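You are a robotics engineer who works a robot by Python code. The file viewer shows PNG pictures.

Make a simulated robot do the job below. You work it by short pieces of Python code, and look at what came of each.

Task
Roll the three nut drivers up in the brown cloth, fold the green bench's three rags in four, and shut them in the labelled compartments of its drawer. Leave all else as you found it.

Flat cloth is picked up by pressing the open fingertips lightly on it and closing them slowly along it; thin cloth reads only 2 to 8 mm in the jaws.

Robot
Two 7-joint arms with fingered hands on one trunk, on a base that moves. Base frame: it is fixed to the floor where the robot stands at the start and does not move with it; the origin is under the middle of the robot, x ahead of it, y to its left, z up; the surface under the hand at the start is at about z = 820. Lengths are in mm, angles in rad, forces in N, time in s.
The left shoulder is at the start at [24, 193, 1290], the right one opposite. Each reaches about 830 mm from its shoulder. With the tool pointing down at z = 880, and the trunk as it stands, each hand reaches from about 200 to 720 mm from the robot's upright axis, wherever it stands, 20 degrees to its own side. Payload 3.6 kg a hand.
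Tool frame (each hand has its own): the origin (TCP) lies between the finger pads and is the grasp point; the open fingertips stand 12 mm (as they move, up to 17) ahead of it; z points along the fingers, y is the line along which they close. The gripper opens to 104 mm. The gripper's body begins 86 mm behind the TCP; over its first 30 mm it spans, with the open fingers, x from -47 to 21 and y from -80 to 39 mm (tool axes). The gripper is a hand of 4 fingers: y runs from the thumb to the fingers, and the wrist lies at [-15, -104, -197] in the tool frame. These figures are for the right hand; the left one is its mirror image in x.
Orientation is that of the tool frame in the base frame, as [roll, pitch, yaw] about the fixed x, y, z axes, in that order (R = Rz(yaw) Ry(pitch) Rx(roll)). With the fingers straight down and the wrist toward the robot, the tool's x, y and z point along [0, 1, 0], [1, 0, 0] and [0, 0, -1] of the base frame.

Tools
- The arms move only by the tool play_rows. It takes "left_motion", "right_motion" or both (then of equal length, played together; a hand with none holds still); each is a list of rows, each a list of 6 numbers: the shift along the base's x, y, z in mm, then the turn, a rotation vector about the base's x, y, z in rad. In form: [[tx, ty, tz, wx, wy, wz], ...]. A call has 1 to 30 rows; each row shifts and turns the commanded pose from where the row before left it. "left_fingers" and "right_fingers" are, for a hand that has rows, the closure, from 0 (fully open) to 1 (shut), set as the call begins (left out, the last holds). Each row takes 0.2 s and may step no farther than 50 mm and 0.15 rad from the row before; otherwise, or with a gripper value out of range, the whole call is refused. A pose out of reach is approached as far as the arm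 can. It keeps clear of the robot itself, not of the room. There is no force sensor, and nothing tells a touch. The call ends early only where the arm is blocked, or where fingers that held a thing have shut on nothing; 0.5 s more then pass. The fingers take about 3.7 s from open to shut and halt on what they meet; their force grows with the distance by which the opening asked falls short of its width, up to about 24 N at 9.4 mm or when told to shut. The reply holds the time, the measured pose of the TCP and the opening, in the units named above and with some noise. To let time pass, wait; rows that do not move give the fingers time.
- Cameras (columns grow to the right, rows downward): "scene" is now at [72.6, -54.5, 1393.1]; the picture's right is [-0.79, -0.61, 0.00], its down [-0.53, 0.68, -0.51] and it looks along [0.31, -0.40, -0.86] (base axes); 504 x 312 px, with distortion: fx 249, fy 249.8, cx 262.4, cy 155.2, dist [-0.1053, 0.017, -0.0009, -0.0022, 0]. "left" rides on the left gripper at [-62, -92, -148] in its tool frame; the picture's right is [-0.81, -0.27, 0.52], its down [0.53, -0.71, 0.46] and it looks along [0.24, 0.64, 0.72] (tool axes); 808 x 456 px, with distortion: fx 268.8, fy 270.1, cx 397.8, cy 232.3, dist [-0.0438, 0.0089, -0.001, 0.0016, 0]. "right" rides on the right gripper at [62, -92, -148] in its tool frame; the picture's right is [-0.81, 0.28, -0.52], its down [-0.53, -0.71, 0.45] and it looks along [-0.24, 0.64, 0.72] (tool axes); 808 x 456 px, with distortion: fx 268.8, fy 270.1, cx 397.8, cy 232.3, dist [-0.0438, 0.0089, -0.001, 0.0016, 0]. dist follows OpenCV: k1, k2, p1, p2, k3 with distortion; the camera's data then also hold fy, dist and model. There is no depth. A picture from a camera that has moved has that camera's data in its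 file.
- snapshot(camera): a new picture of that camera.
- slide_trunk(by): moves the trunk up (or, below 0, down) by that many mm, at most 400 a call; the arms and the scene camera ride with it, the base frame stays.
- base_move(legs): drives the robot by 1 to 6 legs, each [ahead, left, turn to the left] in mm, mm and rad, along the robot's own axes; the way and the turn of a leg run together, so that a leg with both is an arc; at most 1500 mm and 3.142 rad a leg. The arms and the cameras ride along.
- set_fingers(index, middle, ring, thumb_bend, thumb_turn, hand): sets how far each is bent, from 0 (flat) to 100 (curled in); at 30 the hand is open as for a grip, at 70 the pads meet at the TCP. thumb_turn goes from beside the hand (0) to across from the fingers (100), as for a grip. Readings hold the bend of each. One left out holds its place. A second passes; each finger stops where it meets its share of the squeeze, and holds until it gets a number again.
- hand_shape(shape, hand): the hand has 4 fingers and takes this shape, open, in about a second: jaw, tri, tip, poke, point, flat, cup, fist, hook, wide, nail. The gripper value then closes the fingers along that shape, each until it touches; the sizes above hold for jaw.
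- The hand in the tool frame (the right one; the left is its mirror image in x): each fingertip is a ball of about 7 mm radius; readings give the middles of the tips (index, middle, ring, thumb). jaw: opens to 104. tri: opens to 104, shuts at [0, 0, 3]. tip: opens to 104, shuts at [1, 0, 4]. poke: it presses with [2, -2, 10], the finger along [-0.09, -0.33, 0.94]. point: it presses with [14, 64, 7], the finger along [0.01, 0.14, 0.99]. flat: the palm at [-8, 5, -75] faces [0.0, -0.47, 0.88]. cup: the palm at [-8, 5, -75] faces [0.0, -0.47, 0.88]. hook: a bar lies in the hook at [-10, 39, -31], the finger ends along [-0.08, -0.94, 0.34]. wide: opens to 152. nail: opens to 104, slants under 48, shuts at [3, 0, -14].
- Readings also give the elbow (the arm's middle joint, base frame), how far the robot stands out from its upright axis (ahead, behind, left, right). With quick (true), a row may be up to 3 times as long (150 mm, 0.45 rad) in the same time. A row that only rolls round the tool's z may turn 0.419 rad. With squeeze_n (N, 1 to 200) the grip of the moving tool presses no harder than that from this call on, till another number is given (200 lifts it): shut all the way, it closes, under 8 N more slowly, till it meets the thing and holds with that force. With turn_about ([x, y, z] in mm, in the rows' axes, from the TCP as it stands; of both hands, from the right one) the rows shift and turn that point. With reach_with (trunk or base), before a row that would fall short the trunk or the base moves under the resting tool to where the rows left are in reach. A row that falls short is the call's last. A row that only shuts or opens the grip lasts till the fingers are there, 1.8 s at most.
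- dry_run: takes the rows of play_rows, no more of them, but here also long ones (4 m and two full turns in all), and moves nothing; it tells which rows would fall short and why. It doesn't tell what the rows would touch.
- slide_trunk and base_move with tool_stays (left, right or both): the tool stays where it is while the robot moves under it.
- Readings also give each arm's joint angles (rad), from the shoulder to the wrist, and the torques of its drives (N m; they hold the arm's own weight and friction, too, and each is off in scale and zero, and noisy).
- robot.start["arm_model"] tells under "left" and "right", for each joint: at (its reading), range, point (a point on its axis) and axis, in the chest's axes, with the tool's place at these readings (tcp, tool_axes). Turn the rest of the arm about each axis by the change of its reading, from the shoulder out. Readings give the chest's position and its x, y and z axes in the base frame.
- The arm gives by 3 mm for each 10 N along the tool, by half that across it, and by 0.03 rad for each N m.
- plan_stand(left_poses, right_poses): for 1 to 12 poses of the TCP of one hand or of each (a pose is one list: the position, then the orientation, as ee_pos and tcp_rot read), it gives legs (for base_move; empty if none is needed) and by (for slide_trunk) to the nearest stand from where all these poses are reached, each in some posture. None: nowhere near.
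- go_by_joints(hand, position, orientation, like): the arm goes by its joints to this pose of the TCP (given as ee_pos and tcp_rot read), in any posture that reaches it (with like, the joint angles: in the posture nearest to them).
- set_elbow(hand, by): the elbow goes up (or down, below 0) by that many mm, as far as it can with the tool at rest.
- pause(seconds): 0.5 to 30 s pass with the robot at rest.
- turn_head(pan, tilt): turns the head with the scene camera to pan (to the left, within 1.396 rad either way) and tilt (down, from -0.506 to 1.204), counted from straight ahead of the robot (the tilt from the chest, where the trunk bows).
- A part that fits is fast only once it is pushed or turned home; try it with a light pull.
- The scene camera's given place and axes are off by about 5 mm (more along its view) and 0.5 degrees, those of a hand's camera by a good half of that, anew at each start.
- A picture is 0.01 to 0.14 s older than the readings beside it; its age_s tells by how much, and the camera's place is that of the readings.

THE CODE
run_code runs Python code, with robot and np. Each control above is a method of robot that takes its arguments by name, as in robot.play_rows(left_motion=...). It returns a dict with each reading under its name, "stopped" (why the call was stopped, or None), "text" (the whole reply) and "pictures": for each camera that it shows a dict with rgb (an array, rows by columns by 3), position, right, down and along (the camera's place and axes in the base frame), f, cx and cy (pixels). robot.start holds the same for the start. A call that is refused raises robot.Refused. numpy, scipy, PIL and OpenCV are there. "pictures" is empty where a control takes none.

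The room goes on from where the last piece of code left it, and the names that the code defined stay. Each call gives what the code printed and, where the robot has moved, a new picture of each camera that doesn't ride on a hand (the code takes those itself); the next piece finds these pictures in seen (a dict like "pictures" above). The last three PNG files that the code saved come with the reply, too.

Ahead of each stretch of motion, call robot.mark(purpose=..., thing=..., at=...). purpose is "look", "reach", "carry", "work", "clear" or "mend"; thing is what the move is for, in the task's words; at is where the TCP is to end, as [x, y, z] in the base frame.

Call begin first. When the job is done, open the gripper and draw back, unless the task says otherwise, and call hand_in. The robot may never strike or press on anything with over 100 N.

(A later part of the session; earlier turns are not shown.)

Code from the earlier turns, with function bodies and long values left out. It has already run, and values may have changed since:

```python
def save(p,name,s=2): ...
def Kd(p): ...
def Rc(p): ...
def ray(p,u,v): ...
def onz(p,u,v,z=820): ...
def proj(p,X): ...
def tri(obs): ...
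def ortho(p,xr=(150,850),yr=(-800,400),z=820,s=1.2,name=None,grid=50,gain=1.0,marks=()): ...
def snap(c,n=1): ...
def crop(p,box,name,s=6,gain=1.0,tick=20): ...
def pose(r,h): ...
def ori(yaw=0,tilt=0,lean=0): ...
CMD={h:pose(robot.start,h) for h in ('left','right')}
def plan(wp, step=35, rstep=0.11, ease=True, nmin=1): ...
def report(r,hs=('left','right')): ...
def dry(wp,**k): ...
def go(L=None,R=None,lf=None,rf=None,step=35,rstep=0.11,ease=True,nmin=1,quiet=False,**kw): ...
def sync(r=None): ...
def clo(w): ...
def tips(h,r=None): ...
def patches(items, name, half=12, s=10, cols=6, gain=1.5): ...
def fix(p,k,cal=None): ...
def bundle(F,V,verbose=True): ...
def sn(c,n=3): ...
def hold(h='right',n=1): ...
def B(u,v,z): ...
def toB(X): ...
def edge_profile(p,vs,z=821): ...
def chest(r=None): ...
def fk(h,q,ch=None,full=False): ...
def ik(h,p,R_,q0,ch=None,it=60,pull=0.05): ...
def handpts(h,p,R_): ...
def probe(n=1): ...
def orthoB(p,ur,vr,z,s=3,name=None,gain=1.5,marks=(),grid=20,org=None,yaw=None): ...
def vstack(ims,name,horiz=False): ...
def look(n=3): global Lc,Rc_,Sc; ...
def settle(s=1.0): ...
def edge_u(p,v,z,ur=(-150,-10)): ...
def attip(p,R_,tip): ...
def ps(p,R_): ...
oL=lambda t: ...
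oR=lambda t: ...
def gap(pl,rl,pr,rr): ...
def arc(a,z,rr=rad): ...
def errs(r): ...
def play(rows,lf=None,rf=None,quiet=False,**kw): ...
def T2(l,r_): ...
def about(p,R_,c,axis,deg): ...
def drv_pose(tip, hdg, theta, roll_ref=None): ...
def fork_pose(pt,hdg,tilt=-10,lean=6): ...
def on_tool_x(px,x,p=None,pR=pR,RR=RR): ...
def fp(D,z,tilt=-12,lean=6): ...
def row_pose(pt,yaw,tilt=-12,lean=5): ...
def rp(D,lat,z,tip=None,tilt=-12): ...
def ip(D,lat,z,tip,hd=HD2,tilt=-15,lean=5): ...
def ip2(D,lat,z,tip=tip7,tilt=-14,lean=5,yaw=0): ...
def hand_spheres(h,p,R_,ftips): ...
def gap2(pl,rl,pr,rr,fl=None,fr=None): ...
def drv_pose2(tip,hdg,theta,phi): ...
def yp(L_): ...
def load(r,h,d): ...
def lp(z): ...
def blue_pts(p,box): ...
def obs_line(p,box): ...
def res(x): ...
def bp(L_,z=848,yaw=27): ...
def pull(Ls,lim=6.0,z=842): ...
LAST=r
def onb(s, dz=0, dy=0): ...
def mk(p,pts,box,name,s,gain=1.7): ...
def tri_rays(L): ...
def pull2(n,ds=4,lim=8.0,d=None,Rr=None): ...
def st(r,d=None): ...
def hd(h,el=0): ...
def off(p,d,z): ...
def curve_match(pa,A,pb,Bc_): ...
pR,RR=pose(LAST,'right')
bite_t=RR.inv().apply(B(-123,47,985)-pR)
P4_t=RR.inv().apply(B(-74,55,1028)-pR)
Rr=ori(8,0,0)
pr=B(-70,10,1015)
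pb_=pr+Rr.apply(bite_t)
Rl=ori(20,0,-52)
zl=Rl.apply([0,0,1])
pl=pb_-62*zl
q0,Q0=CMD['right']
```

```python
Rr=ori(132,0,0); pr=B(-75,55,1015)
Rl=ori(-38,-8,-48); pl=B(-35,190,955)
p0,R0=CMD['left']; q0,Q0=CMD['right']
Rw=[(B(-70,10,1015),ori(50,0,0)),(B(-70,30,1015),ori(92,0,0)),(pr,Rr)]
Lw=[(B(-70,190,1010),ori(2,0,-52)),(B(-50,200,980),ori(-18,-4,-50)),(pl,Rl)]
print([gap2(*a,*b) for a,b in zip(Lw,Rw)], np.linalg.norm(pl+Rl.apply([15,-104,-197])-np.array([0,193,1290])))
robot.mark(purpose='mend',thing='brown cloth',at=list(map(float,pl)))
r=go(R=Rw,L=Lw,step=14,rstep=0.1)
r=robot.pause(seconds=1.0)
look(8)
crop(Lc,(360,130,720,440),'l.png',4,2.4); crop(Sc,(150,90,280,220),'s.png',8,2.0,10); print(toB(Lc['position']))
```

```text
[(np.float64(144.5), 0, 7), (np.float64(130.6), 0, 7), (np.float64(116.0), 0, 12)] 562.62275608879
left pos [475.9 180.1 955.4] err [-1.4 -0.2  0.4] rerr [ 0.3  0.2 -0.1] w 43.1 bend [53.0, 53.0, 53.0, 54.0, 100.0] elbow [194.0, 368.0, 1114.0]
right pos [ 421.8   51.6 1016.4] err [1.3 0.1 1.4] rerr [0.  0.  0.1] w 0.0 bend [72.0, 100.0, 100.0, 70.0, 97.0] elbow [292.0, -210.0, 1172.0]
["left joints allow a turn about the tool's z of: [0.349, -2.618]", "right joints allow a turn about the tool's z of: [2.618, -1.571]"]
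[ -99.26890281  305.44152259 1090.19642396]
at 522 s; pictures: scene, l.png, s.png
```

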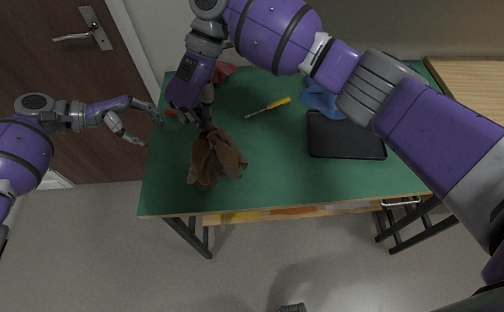

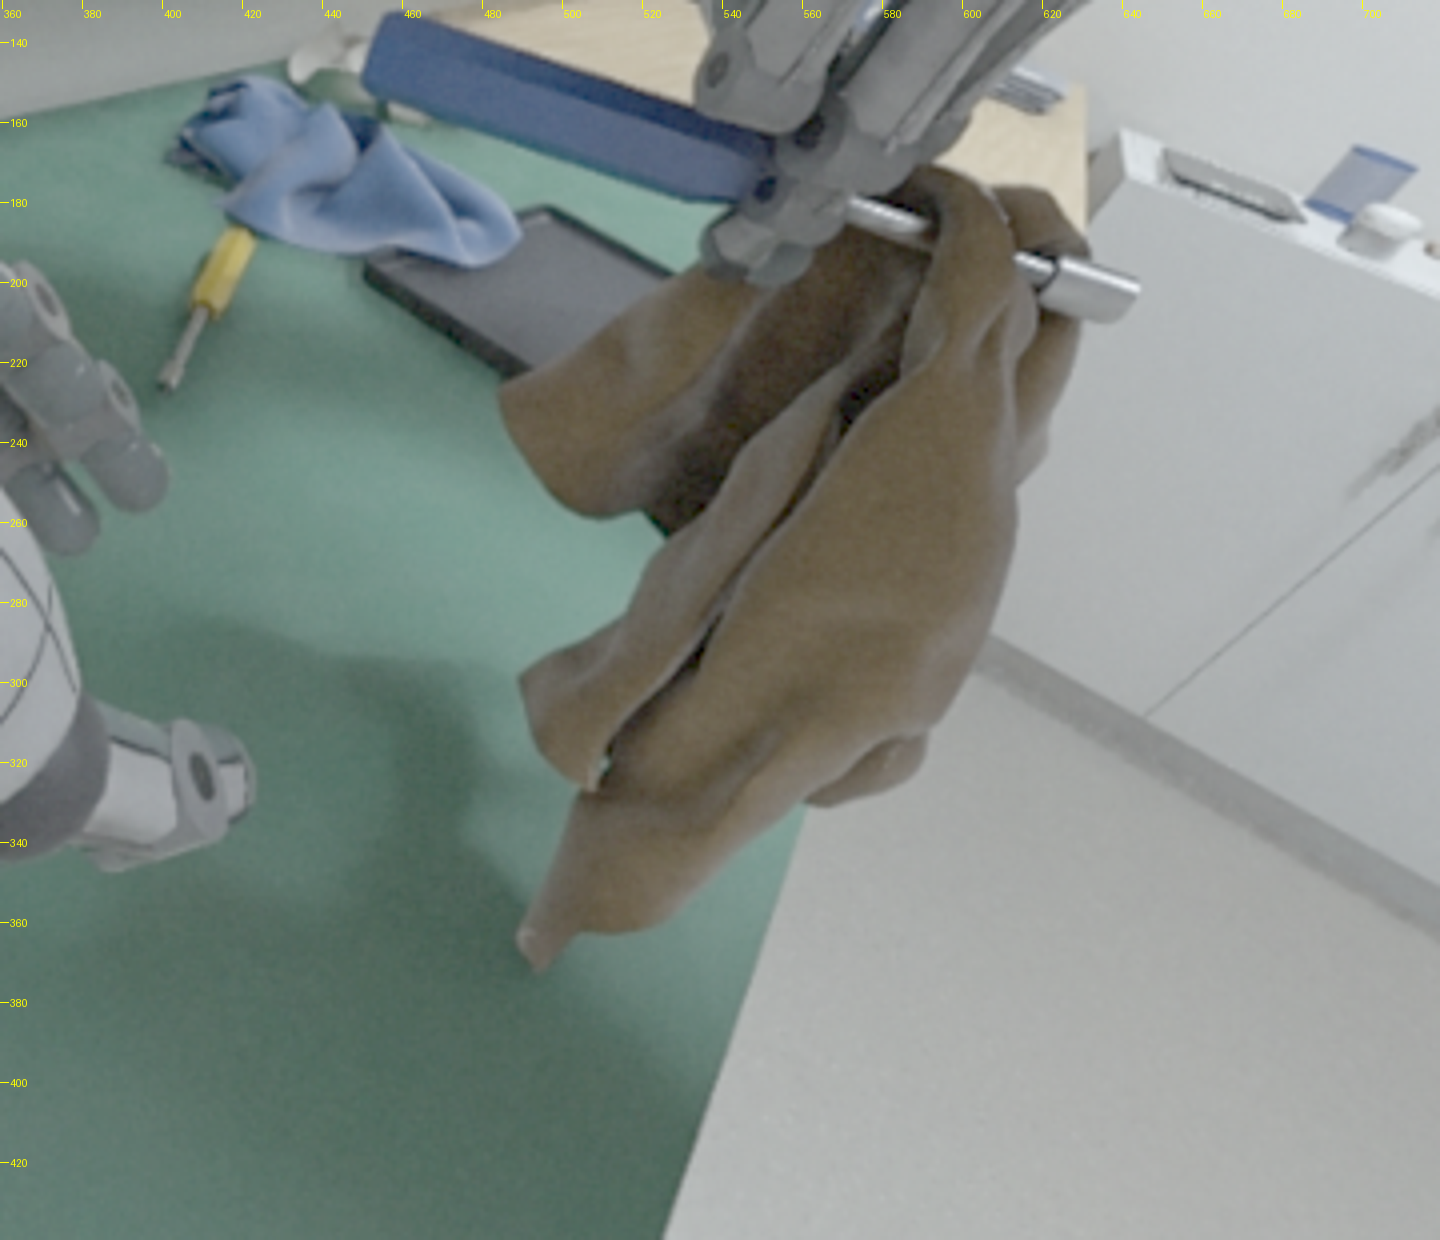

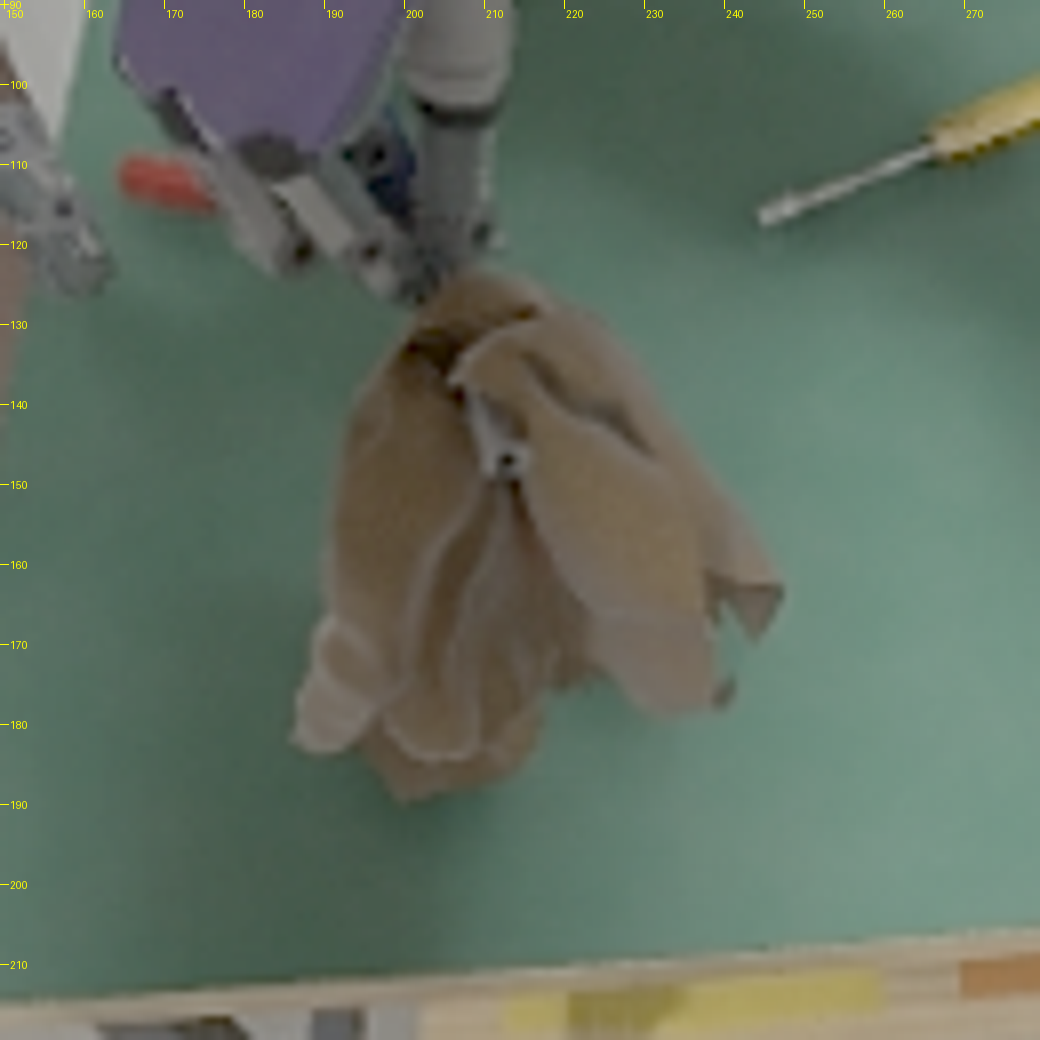

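```python
pR,RR=pose(LAST,'right'); P1=pR+RR.apply([30,13,-11.5]); print('P1',toB(P1).round(),proj(Lc,P1).round())
def along(p,px,others,ts):
    d=ray(p,*px)
    for t in ts:
        X=p['position']+t*d; print(px,t,toB(X).round(),round(np.linalg.norm(X-P1)),[proj(q,X).round().tolist() for q in others])
along(Lc,(490,300),[Sc,Rc_],range(280,380,15)); along(Lc,(508,326),[Sc,Rc_],range(280,380,15)); along(Lc,(493,371),[Sc],range(260,340,15))
crop(Rc_,(200,150,460,420),'r.png',4,2.3); crop(Lc,(470,170,650,380),'l.png',6,2.6)
```

```text
P1 [-103.   41. 1028.] [589. 188.]
(490, 300) 280 [-88.  91. 911.] 128 [[195.0, 158.0], [372.0, 296.0]]
(490, 300) 295 [-87.  79. 901.] 134 [[201.0, 160.0], [359.0, 301.0]]
(490, 300) 310 [-87.  68. 891.] 140 [[206.0, 161.0], [346.0, 307.0]]
(490, 300) 325 [-86.  56. 882.] 148 [[212.0, 163.0], [334.0, 312.0]]
(490, 300) 340 [-85.  45. 872.] 157 [[217.0, 164.0], [321.0, 317.0]]
(490, 300) 355 [-85.  33. 863.] 167 [[222.0, 166.0], [308.0, 322.0]]
(490, 300) 370 [-84.  22. 853.] 177 [[227.0, 167.0], [296.0, 327.0]]
(508, 326) 280 [-113.   98.  903.] 137 [[192.0, 169.0], [368.0, 275.0]]
(508, 326) 295 [-114.   86.  893.] 143 [[198.0, 172.0], [355.0, 279.0]]
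(508, 326) 310 [-115.   75.  883.] 149 [[203.0, 174.0], [343.0, 283.0]]
(508, 326) 325 [-116.   64.  873.] 157 [[209.0, 176.0], [331.0, 287.0]]
(508, 326) 340 [-116.   53.  863.] 166 [[214.0, 178.0], [319.0, 291.0]]
(508, 326) 355 [-117.   42.  853.] 175 [[219.0, 179.0], [307.0, 294.0]]
(508, 326) 370 [-118.   31.  843.] 186 [[224.0, 181.0], [296.0, 298.0]]
(493, 371) 260 [-122.  140.  891.] 170 [[175.0, 176.0]]
(493, 371) 275 [-124.  130.  880.] 175 [[180.0, 179.0]]
(493, 371) 290 [-125.  121.  868.] 180 [[185.0, 181.0]]
(493, 371) 305 [-126.  111.  857.] 187 [[190.0, 184.0]]
(493, 371) 320 [-128.  102.  845.] 194 [[195.0, 186.0]]
(493, 371) 335 [-129.   92.  834.] 203 [[200.0, 188.0]]
at 522 s; pictures: r.png, l.png
```

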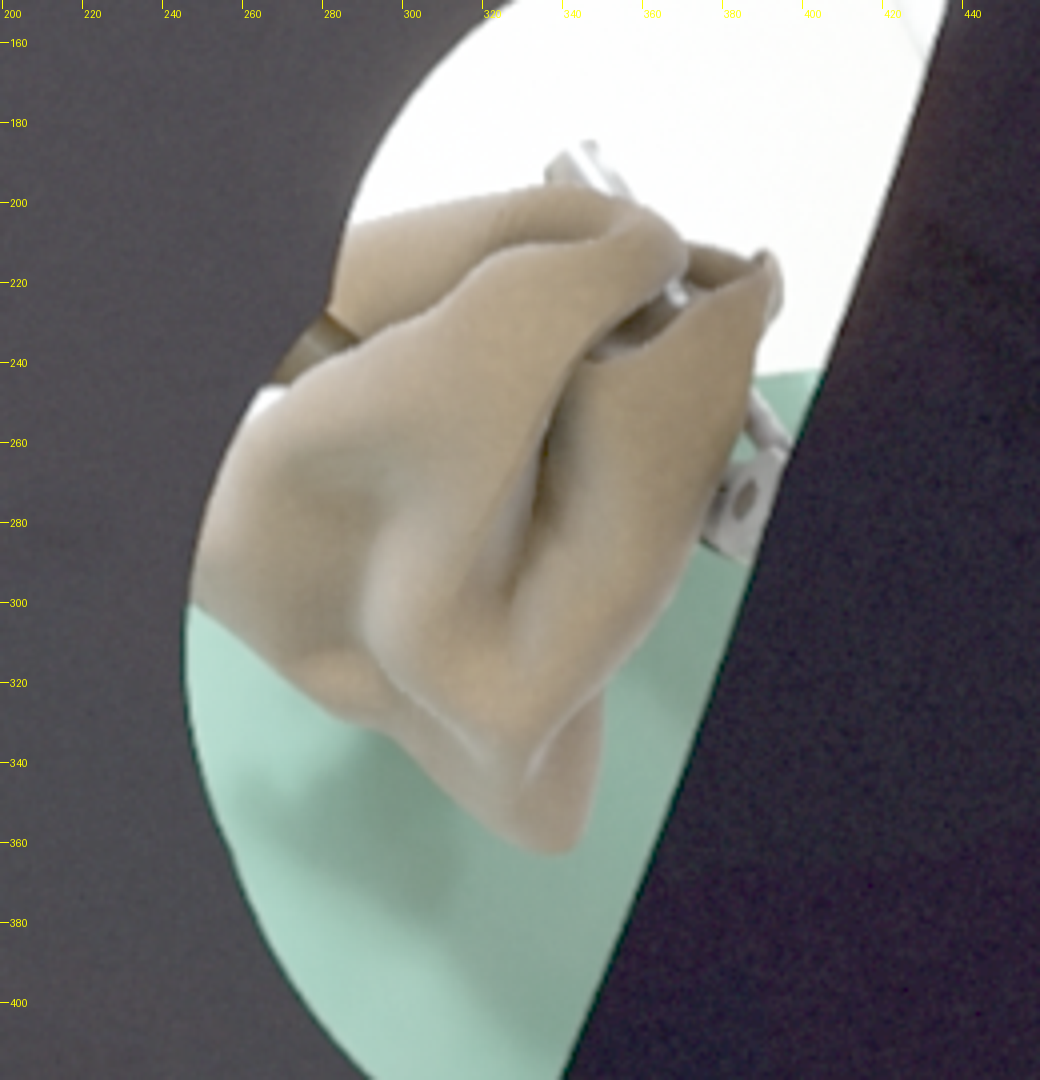

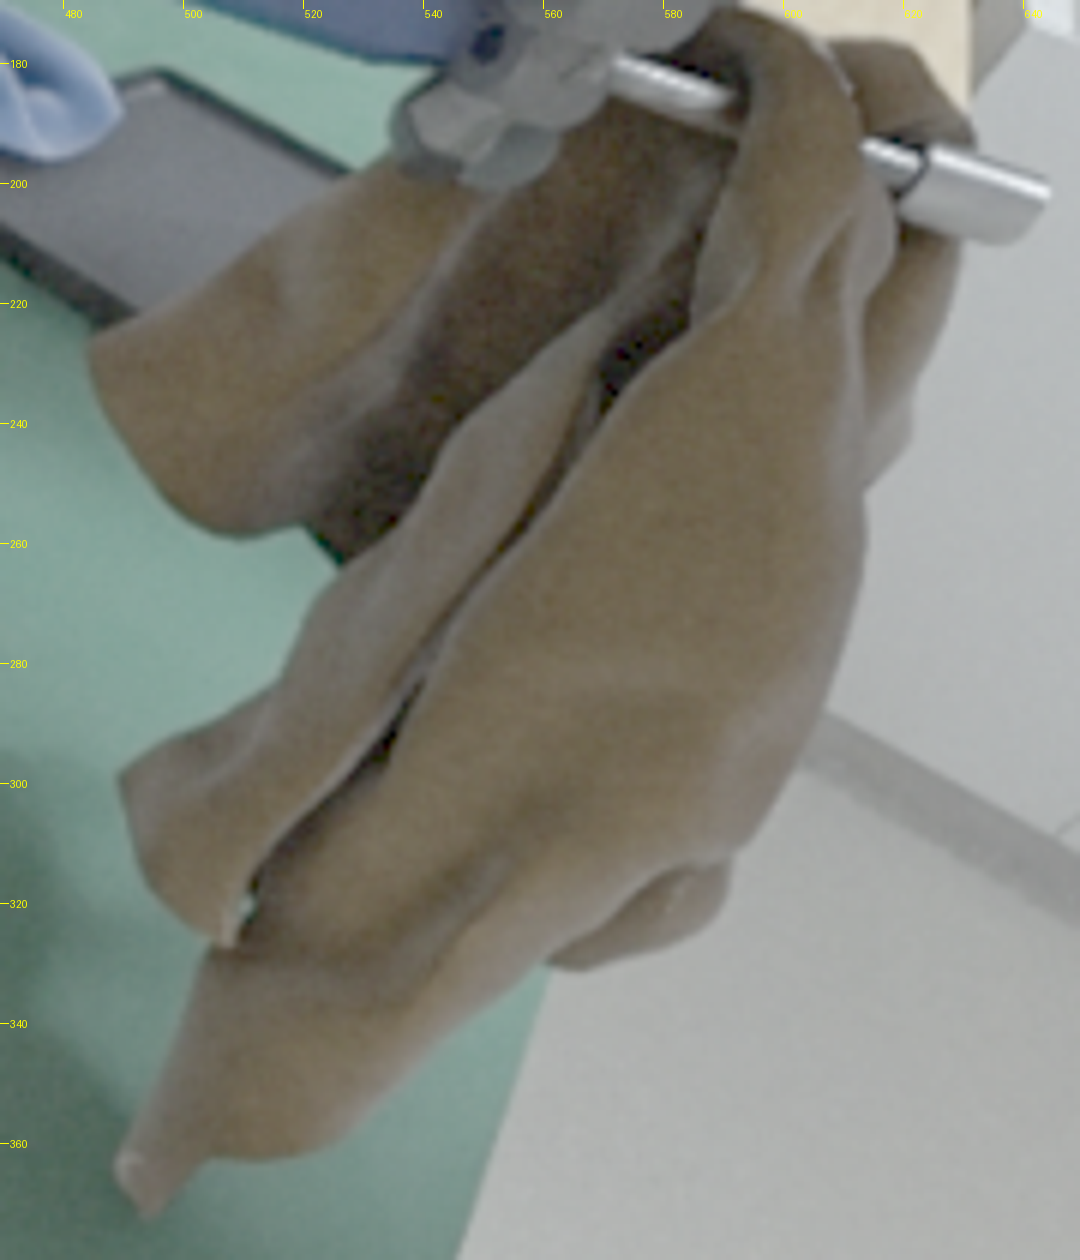

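```python
Lprev=Lc
Rl=ori(-48,-8,-52); zl=Rl.apply([0,0,1]); tg=B(-97,62,900); pl=tg-58*zl
print(toB(pl),gap2(pl,Rl,*CMD['right']),gap2(tg,Rl,*CMD['right']))
def rodgap(h,p,R_,a,b,ft=None):
    A,ra=hand_spheres(h,p,R_,LAST[h+'_fingertips'] if ft is None else ft); P=np.linspace(a,b,15)
    return round(float((np.linalg.norm(A[:,None]-P[None],axis=2)-ra[:,None]-10).min()),1)
ha=pR+RR.apply([-3,-1,-11.5]); hb=pR+RR.apply([-80,-38,-11.5])
print(rodgap('left',pl,Rl,ha,hb),rodgap('left',tg,Rl,ha,hb))
robot.mark(purpose='mend',thing='brown cloth',at=list(map(float,pl)))
r=go(L=[(pl,Rl)],lf=clo(40),step=12)
look(8)
crop(Lc,(340,130,660,420),'l.png',4,2.4)
```

```text
[-70.96374556  99.89094146 935.36085421] (np.float64(59.6), 1, 0) (np.float64(57.7), 15, 0)
36.2 45.0
left pos [430.3  96.  935.6] err [0.1 0.5 0.2] rerr [0.2 0.1 0.2] w 39.5 bend [55.0, 55.0, 54.0, 55.0, 100.0] elbow [193.0, 341.0, 1091.0]
["left joints allow a turn about the tool's z of: [0.524, -2.793]"]
at 524 s; pictures: scene, l.png
```

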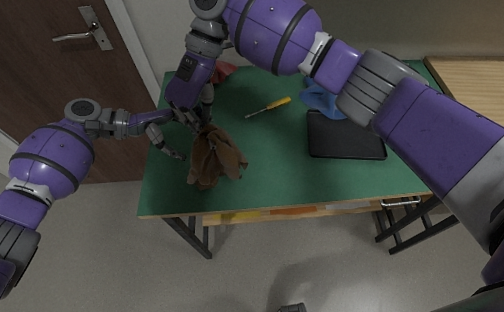

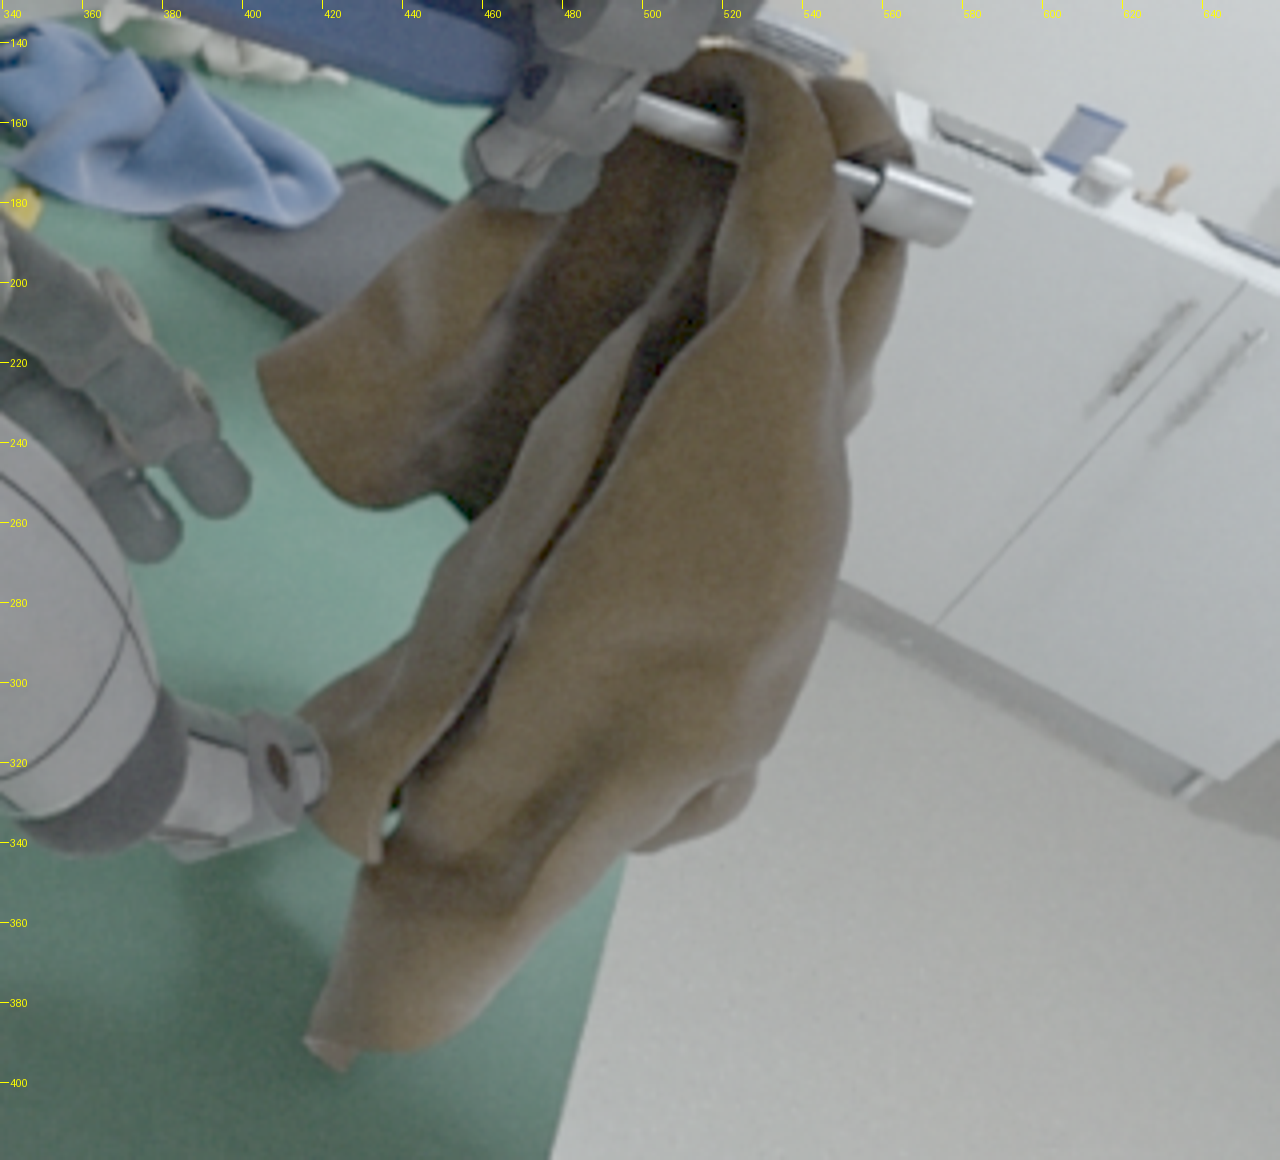

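```python
pl_,Rl_=pose(LAST,'left')
for nm,a,b in [('cornerL',(489.5,299),(414,308)),('endR',(508,326),(433,344)),('kink',(514,284),(441,289)),('kink2',(523,268),(449,269)),('D',(493,371),(424,396)),('notch',(504,327),(430,346)),('lip',(485,227),(404,221)),('gap',(511,320),(437,334)),('sock',(643,202),(581,180))]:
    X,e=tri([(Lprev,*a),(Lc,*b)]); print(nm,toB(X).round(),e,round(np.linalg.norm(X-P1)),Rl_.inv().apply(X-pl_).round())
print(toB(Lc['position']),toB(Lprev['position']))
```

```text
cornerL [-86.  61. 887.] [0.5, 0.5] 144 [16.  7. 62.]
endR [-114.   94.  900.] [0.4, 0.4] 139 [  4. -33.  45.]
kink [-98.  55. 917.] [0.8, 0.8] 112 [-16.   6.  53.]
kink2 [-96.  56. 939.] [0.6, 0.6] 90 [-32.  10.  38.]
D [-131.   91.  832.] [1.2, 1.2] 204 [ 48. -53.  96.]
notch [-112.   93.  895.] [0.9, 0.9] 143 [  9. -32.  48.]
lip [-40.  35. 944.] [1.0, 1.0] 105 [-18.  67.  24.]
gap [-113.   82.  898.] [0.1, 0.1] 137 [  2. -25.  54.]
sock [-142.   28. 1032.] [0.3, 0.3] 41 [-138.    6.   20.]
[-107.0316128   232.22574526 1065.17580093] [ -99.26890281  305.44152259 1090.19642396]
at 524 s; pictures: none, as the robot has not moved
```

```python
pg=pl_+Rl.apply([-13,-6,67]); print(toB(pg),rodgap('left',pg,Rl,ha,hb))
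robot.mark(purpose='mend',thing='brown cloth',at=list(map(float,pg)))
r=go(L=[(pg-30*zl,Rl),(pg,Rl)],lf=clo(44),step=8,quiet=True)
look(5); crop(Lc,(320,130,620,420),'r.png',4,2.4)
r=play(hold('left',1),lf=1.0,squeeze_n=24,quiet=True); r=play(hold('left',3)); print(r['left_fingertips'])
look(5); crop(Lc,(320,130,620,420),'l.png',4,2.4)
```

```text
[-111.81324959   55.36665709  904.06152262] 41.3
left pos [384.1  56.8 904.5] err [0.1 0.3 0.4] rerr [ 0.3 -0.   0.2] w 0.0 bend [68.0, 71.0, 72.0, 70.0, 100.0] elbow [159.0, 345.0, 1065.0]
["left joints allow a turn about the tool's z of: [0.698, -1.571]"]
[[-7.0, 3.4, 4.7], [13.8, 0.4, 4.1], [28.0, 0.5, 1.3], [0.2, -8.0, 4.2]]
at 531 s; pictures: scene, r.png, l.png
```

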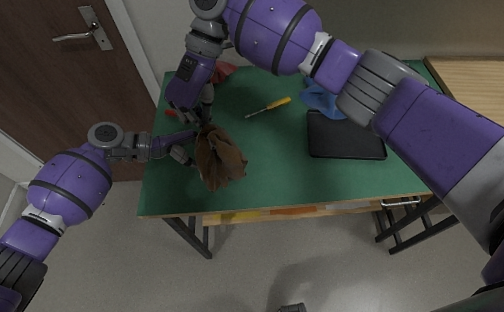

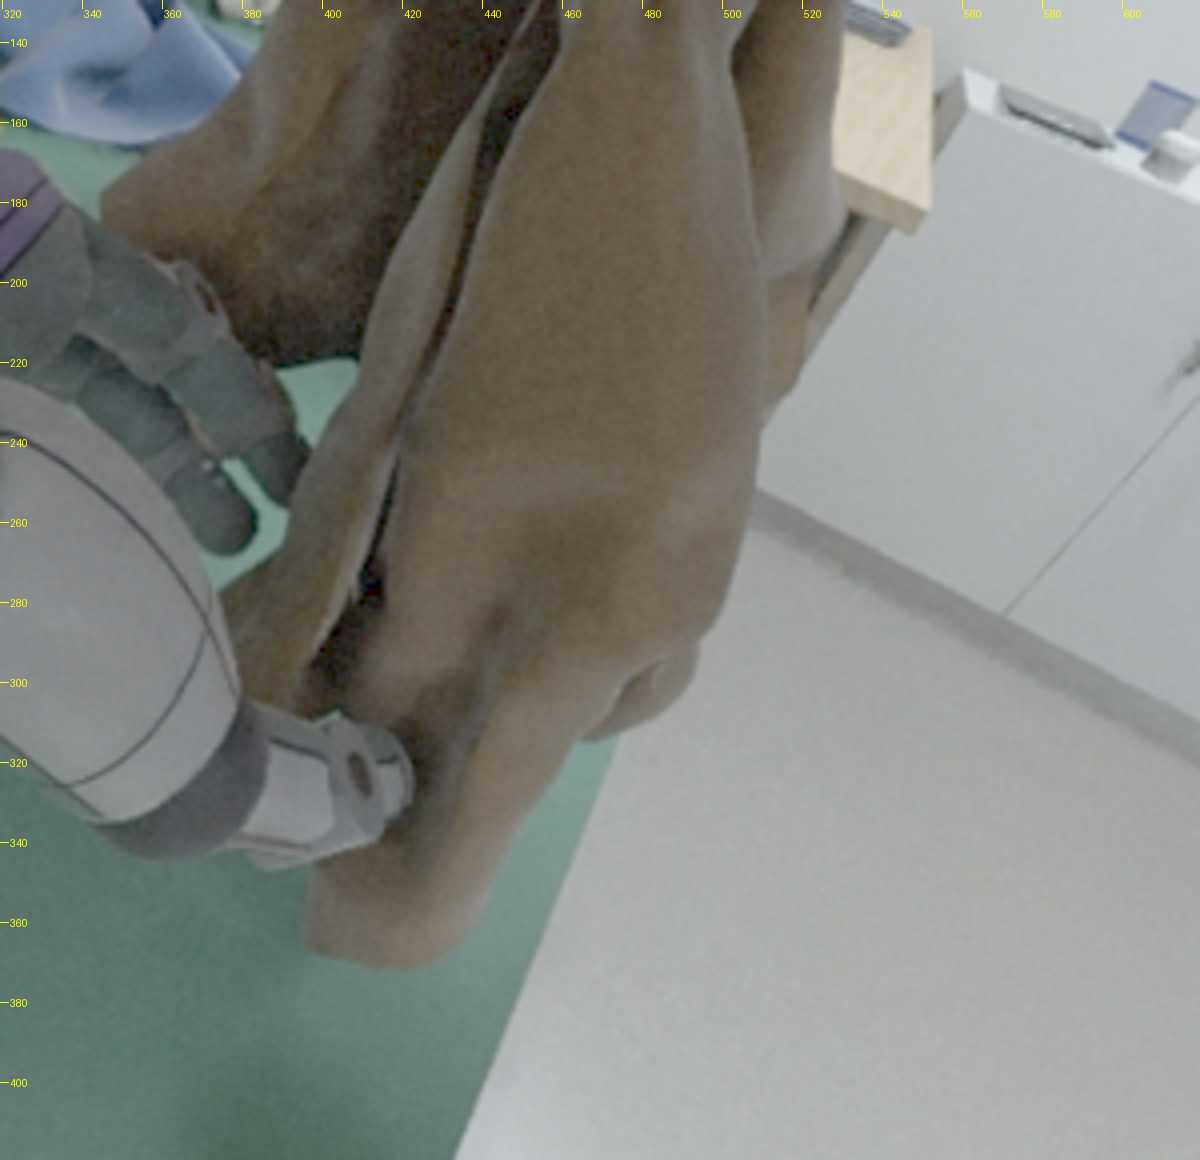

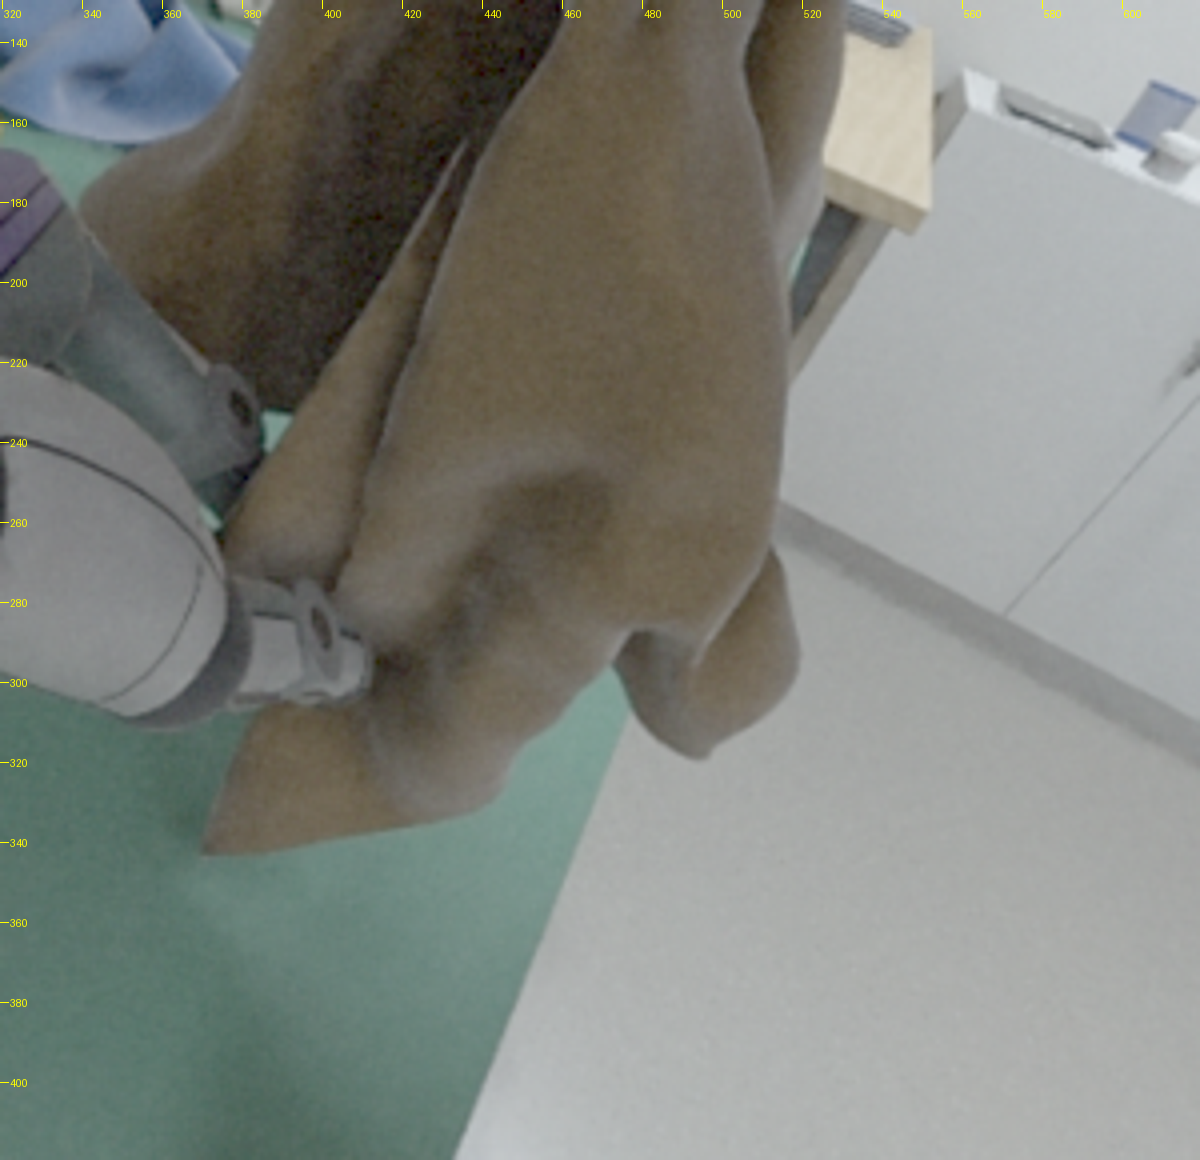

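```python
P1t=np.array([30,13,-11.5])
def both(P,yr,h,el,L_,ol):
    Rr=ori(yr,0,0); return (P+L_*hd(h,el),ori(*ol)),(P-Rr.apply(P1t),Rr)
W=[both(B(-98,35,1005),112,68,-52,119,(-42,-7,-44)),both(B(-88,22,935),78,52,-20,119,(-45,-6,-22)),both(B(-68,36,878),58,43,-5,119,(-47,-6,-9)),both(B(-45,60,847),55,41,-1,119,(-47,-6,-6))]
for a,b in W: print(gap2(*a,*b),rodgap('left',*a,b[0]+b[1].apply([-3,-1,-11.5]),b[0]+b[1].apply([-80,-38,-11.5])),toB(a[0]).round(),toB(b[0]).round())
robot.mark(purpose='mend',thing='blue nut driver',at=list(map(float,W[-1][1][0])))
r=go(L=[w[0] for w in W],R=[w[1] for w in W],step=13,rstep=0.09)
look(6)
crop(Lc,(320,130,680,420),'l.png',4,2.2); crop(Sc,(150,90,290,210),'s.png',7,1.8,10); crop(Rc_,(200,110,540,420),'r.png',4,2.2)
```

```text
(np.float64(62.9), 4, 12) 76.9 [-79. 106. 911.] [-65.  38. 994.]
(np.float64(68.4), 2, 7) 93.2 [-31. 118. 894.] [-59.   7. 924.]
(np.float64(71.5), 1, 7) 102.0 [  8. 127. 868.] [-46.  12. 866.]
(np.float64(71.1), 1, 7) 103.3 [ 34. 149. 845.] [-24.  35. 836.]
left pos [540.7 131.4 845.7] err [0.  0.7 0.8] rerr [ 0.2 -0.1 -0.1] w 0.0 bend [67.0, 71.0, 72.0, 70.0, 100.0] elbow [211.0, 323.0, 1096.0]
right pos [470.   25.2 836.7] err [2.  0.4 1.2] rerr [ 0.2 -0.   0.3] w 0.0 bend [72.0, 100.0, 100.0, 70.0, 96.0] elbow [212.0, -265.0, 1068.0]
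["left joints allow a turn about the tool's z of: [0.524, -2.443]", "right joints allow a turn about the tool's z of: [2.094, -1.047]"]
at 536 s; pictures: scene, l.png, s.png, r.png
```

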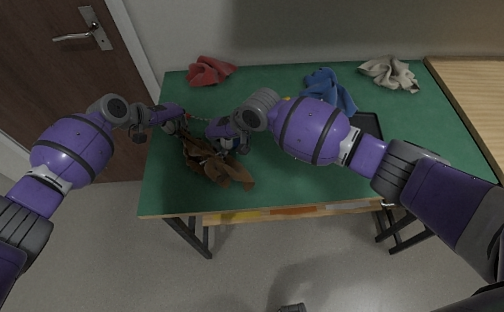

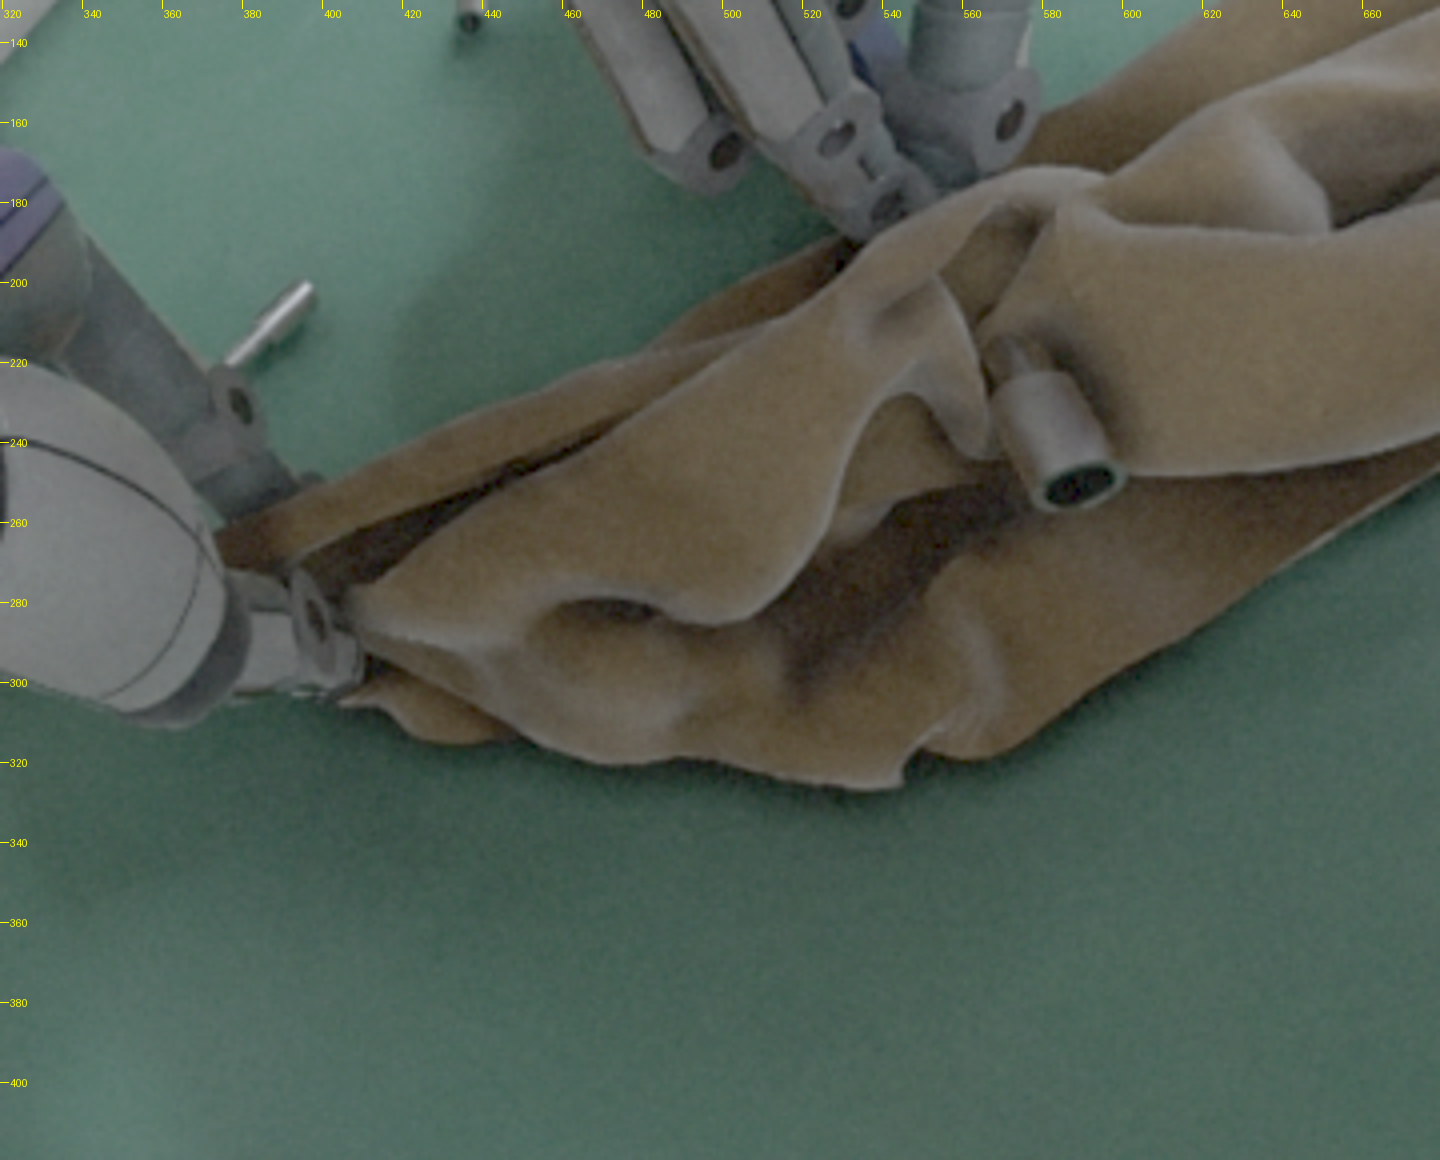

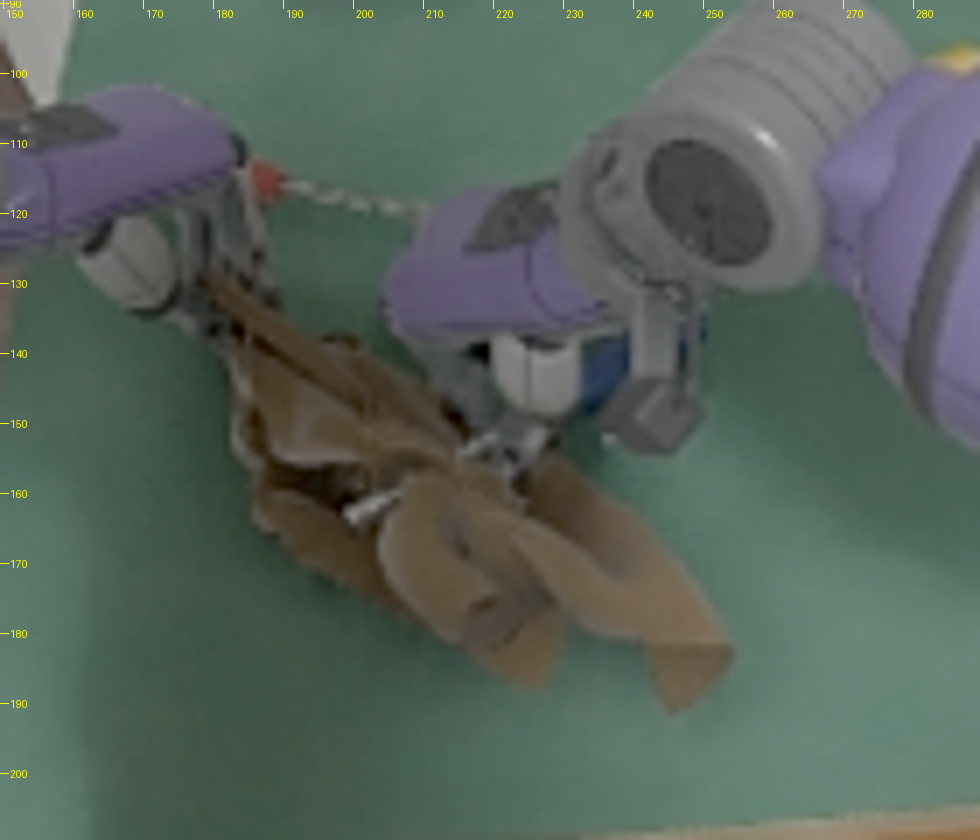

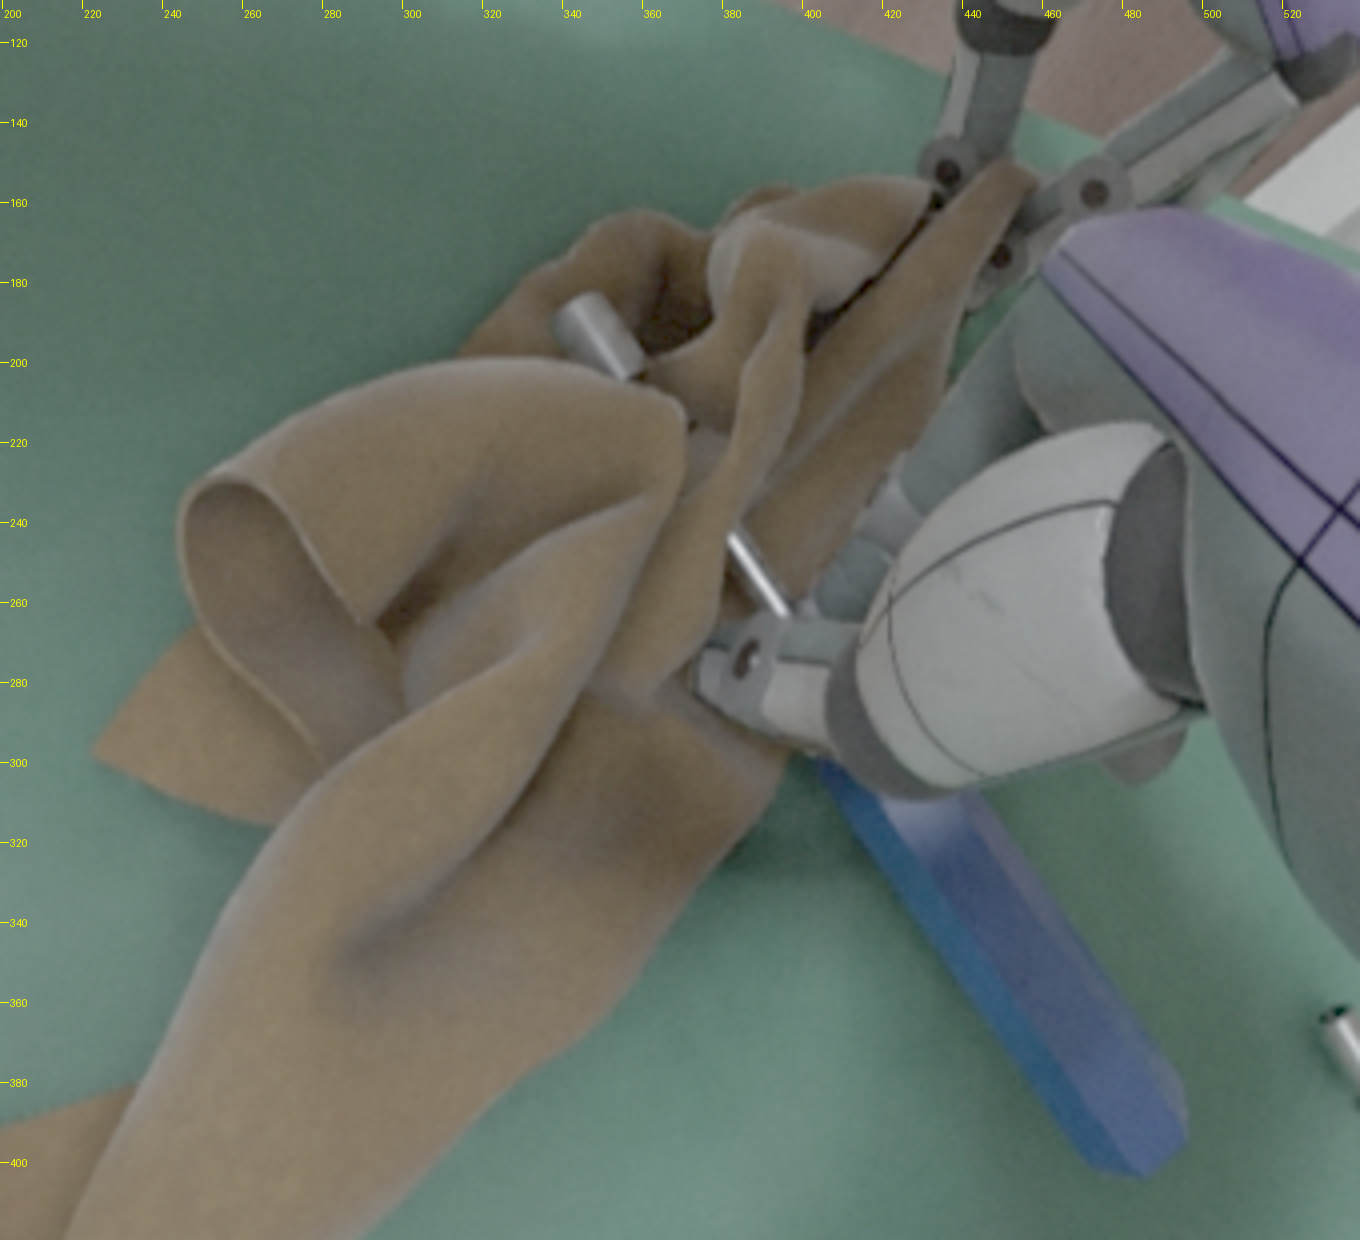

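```python
pR,RR=pose(LAST,'right'); Jb=pR+RR.apply([-3,-1,-11.5]); rod=hd(121.7); rt=hd(31.7)
I=Jb+16*rod+13*rt; I[2]=832
def pegpose(I,yaw,w,z=None):
    R_=ori(yaw,0,0); p=I-R_.apply([0,w/2+7,3.4])
    if z is not None: p[2]=z
    return p,R_
a=pegpose(I,58,24,835.5); b=pegpose(I,76,46,835.5); c=pegpose(I,98,68,834.5)
print([toB(x[0]).round() for x in (a,b,c)],toB(CMD['right'][0]),np.linalg.norm(c[0]+c[1].apply([-15,-104,-197])-np.array([0,-193,1290])))
robot.mark(purpose='mend',thing='blue nut driver',at=list(map(float,c[0])))
r=go(R=[a],rf=clo(24),step=4,nmin=5,quiet=True)
r=go(R=[b,c],rf=clo(72),step=6,rstep=0.075)
print(r['right_fingertips'])
look(6)
crop(Lc,(400,70,700,350),'l.png',4,2.2); crop(Sc,(170,100,290,210),'s.png',8,1.8,10); crop(Rc_,(240,130,540,440),'r.png',4,2.2)
```

```text
[array([-28.,  36., 836.]), array([-24.,  24., 836.]), array([-10.,  14., 834.])] [-24.48113782  34.54462149 835.5       ] 579.1687783224314
right pos [482.    3.6 835.9] err [1.7 1.1 1.4] rerr [ 0.2  0.1 -0.1] w 73.9 bend [42.0, 93.0, 95.0, 42.0, 100.0] elbow [259.0, -216.0, 1110.0]
["right joints allow a turn about the tool's z of: [3.142, -0.175]"]
[[-0.3, 43.3, 3.4], [-8.8, -3.6, -47.2], [-24.6, -5.7, -56.0], [0.6, -44.6, 3.1]]
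at 540 s; pictures: scene, l.png, s.png, r.png
```

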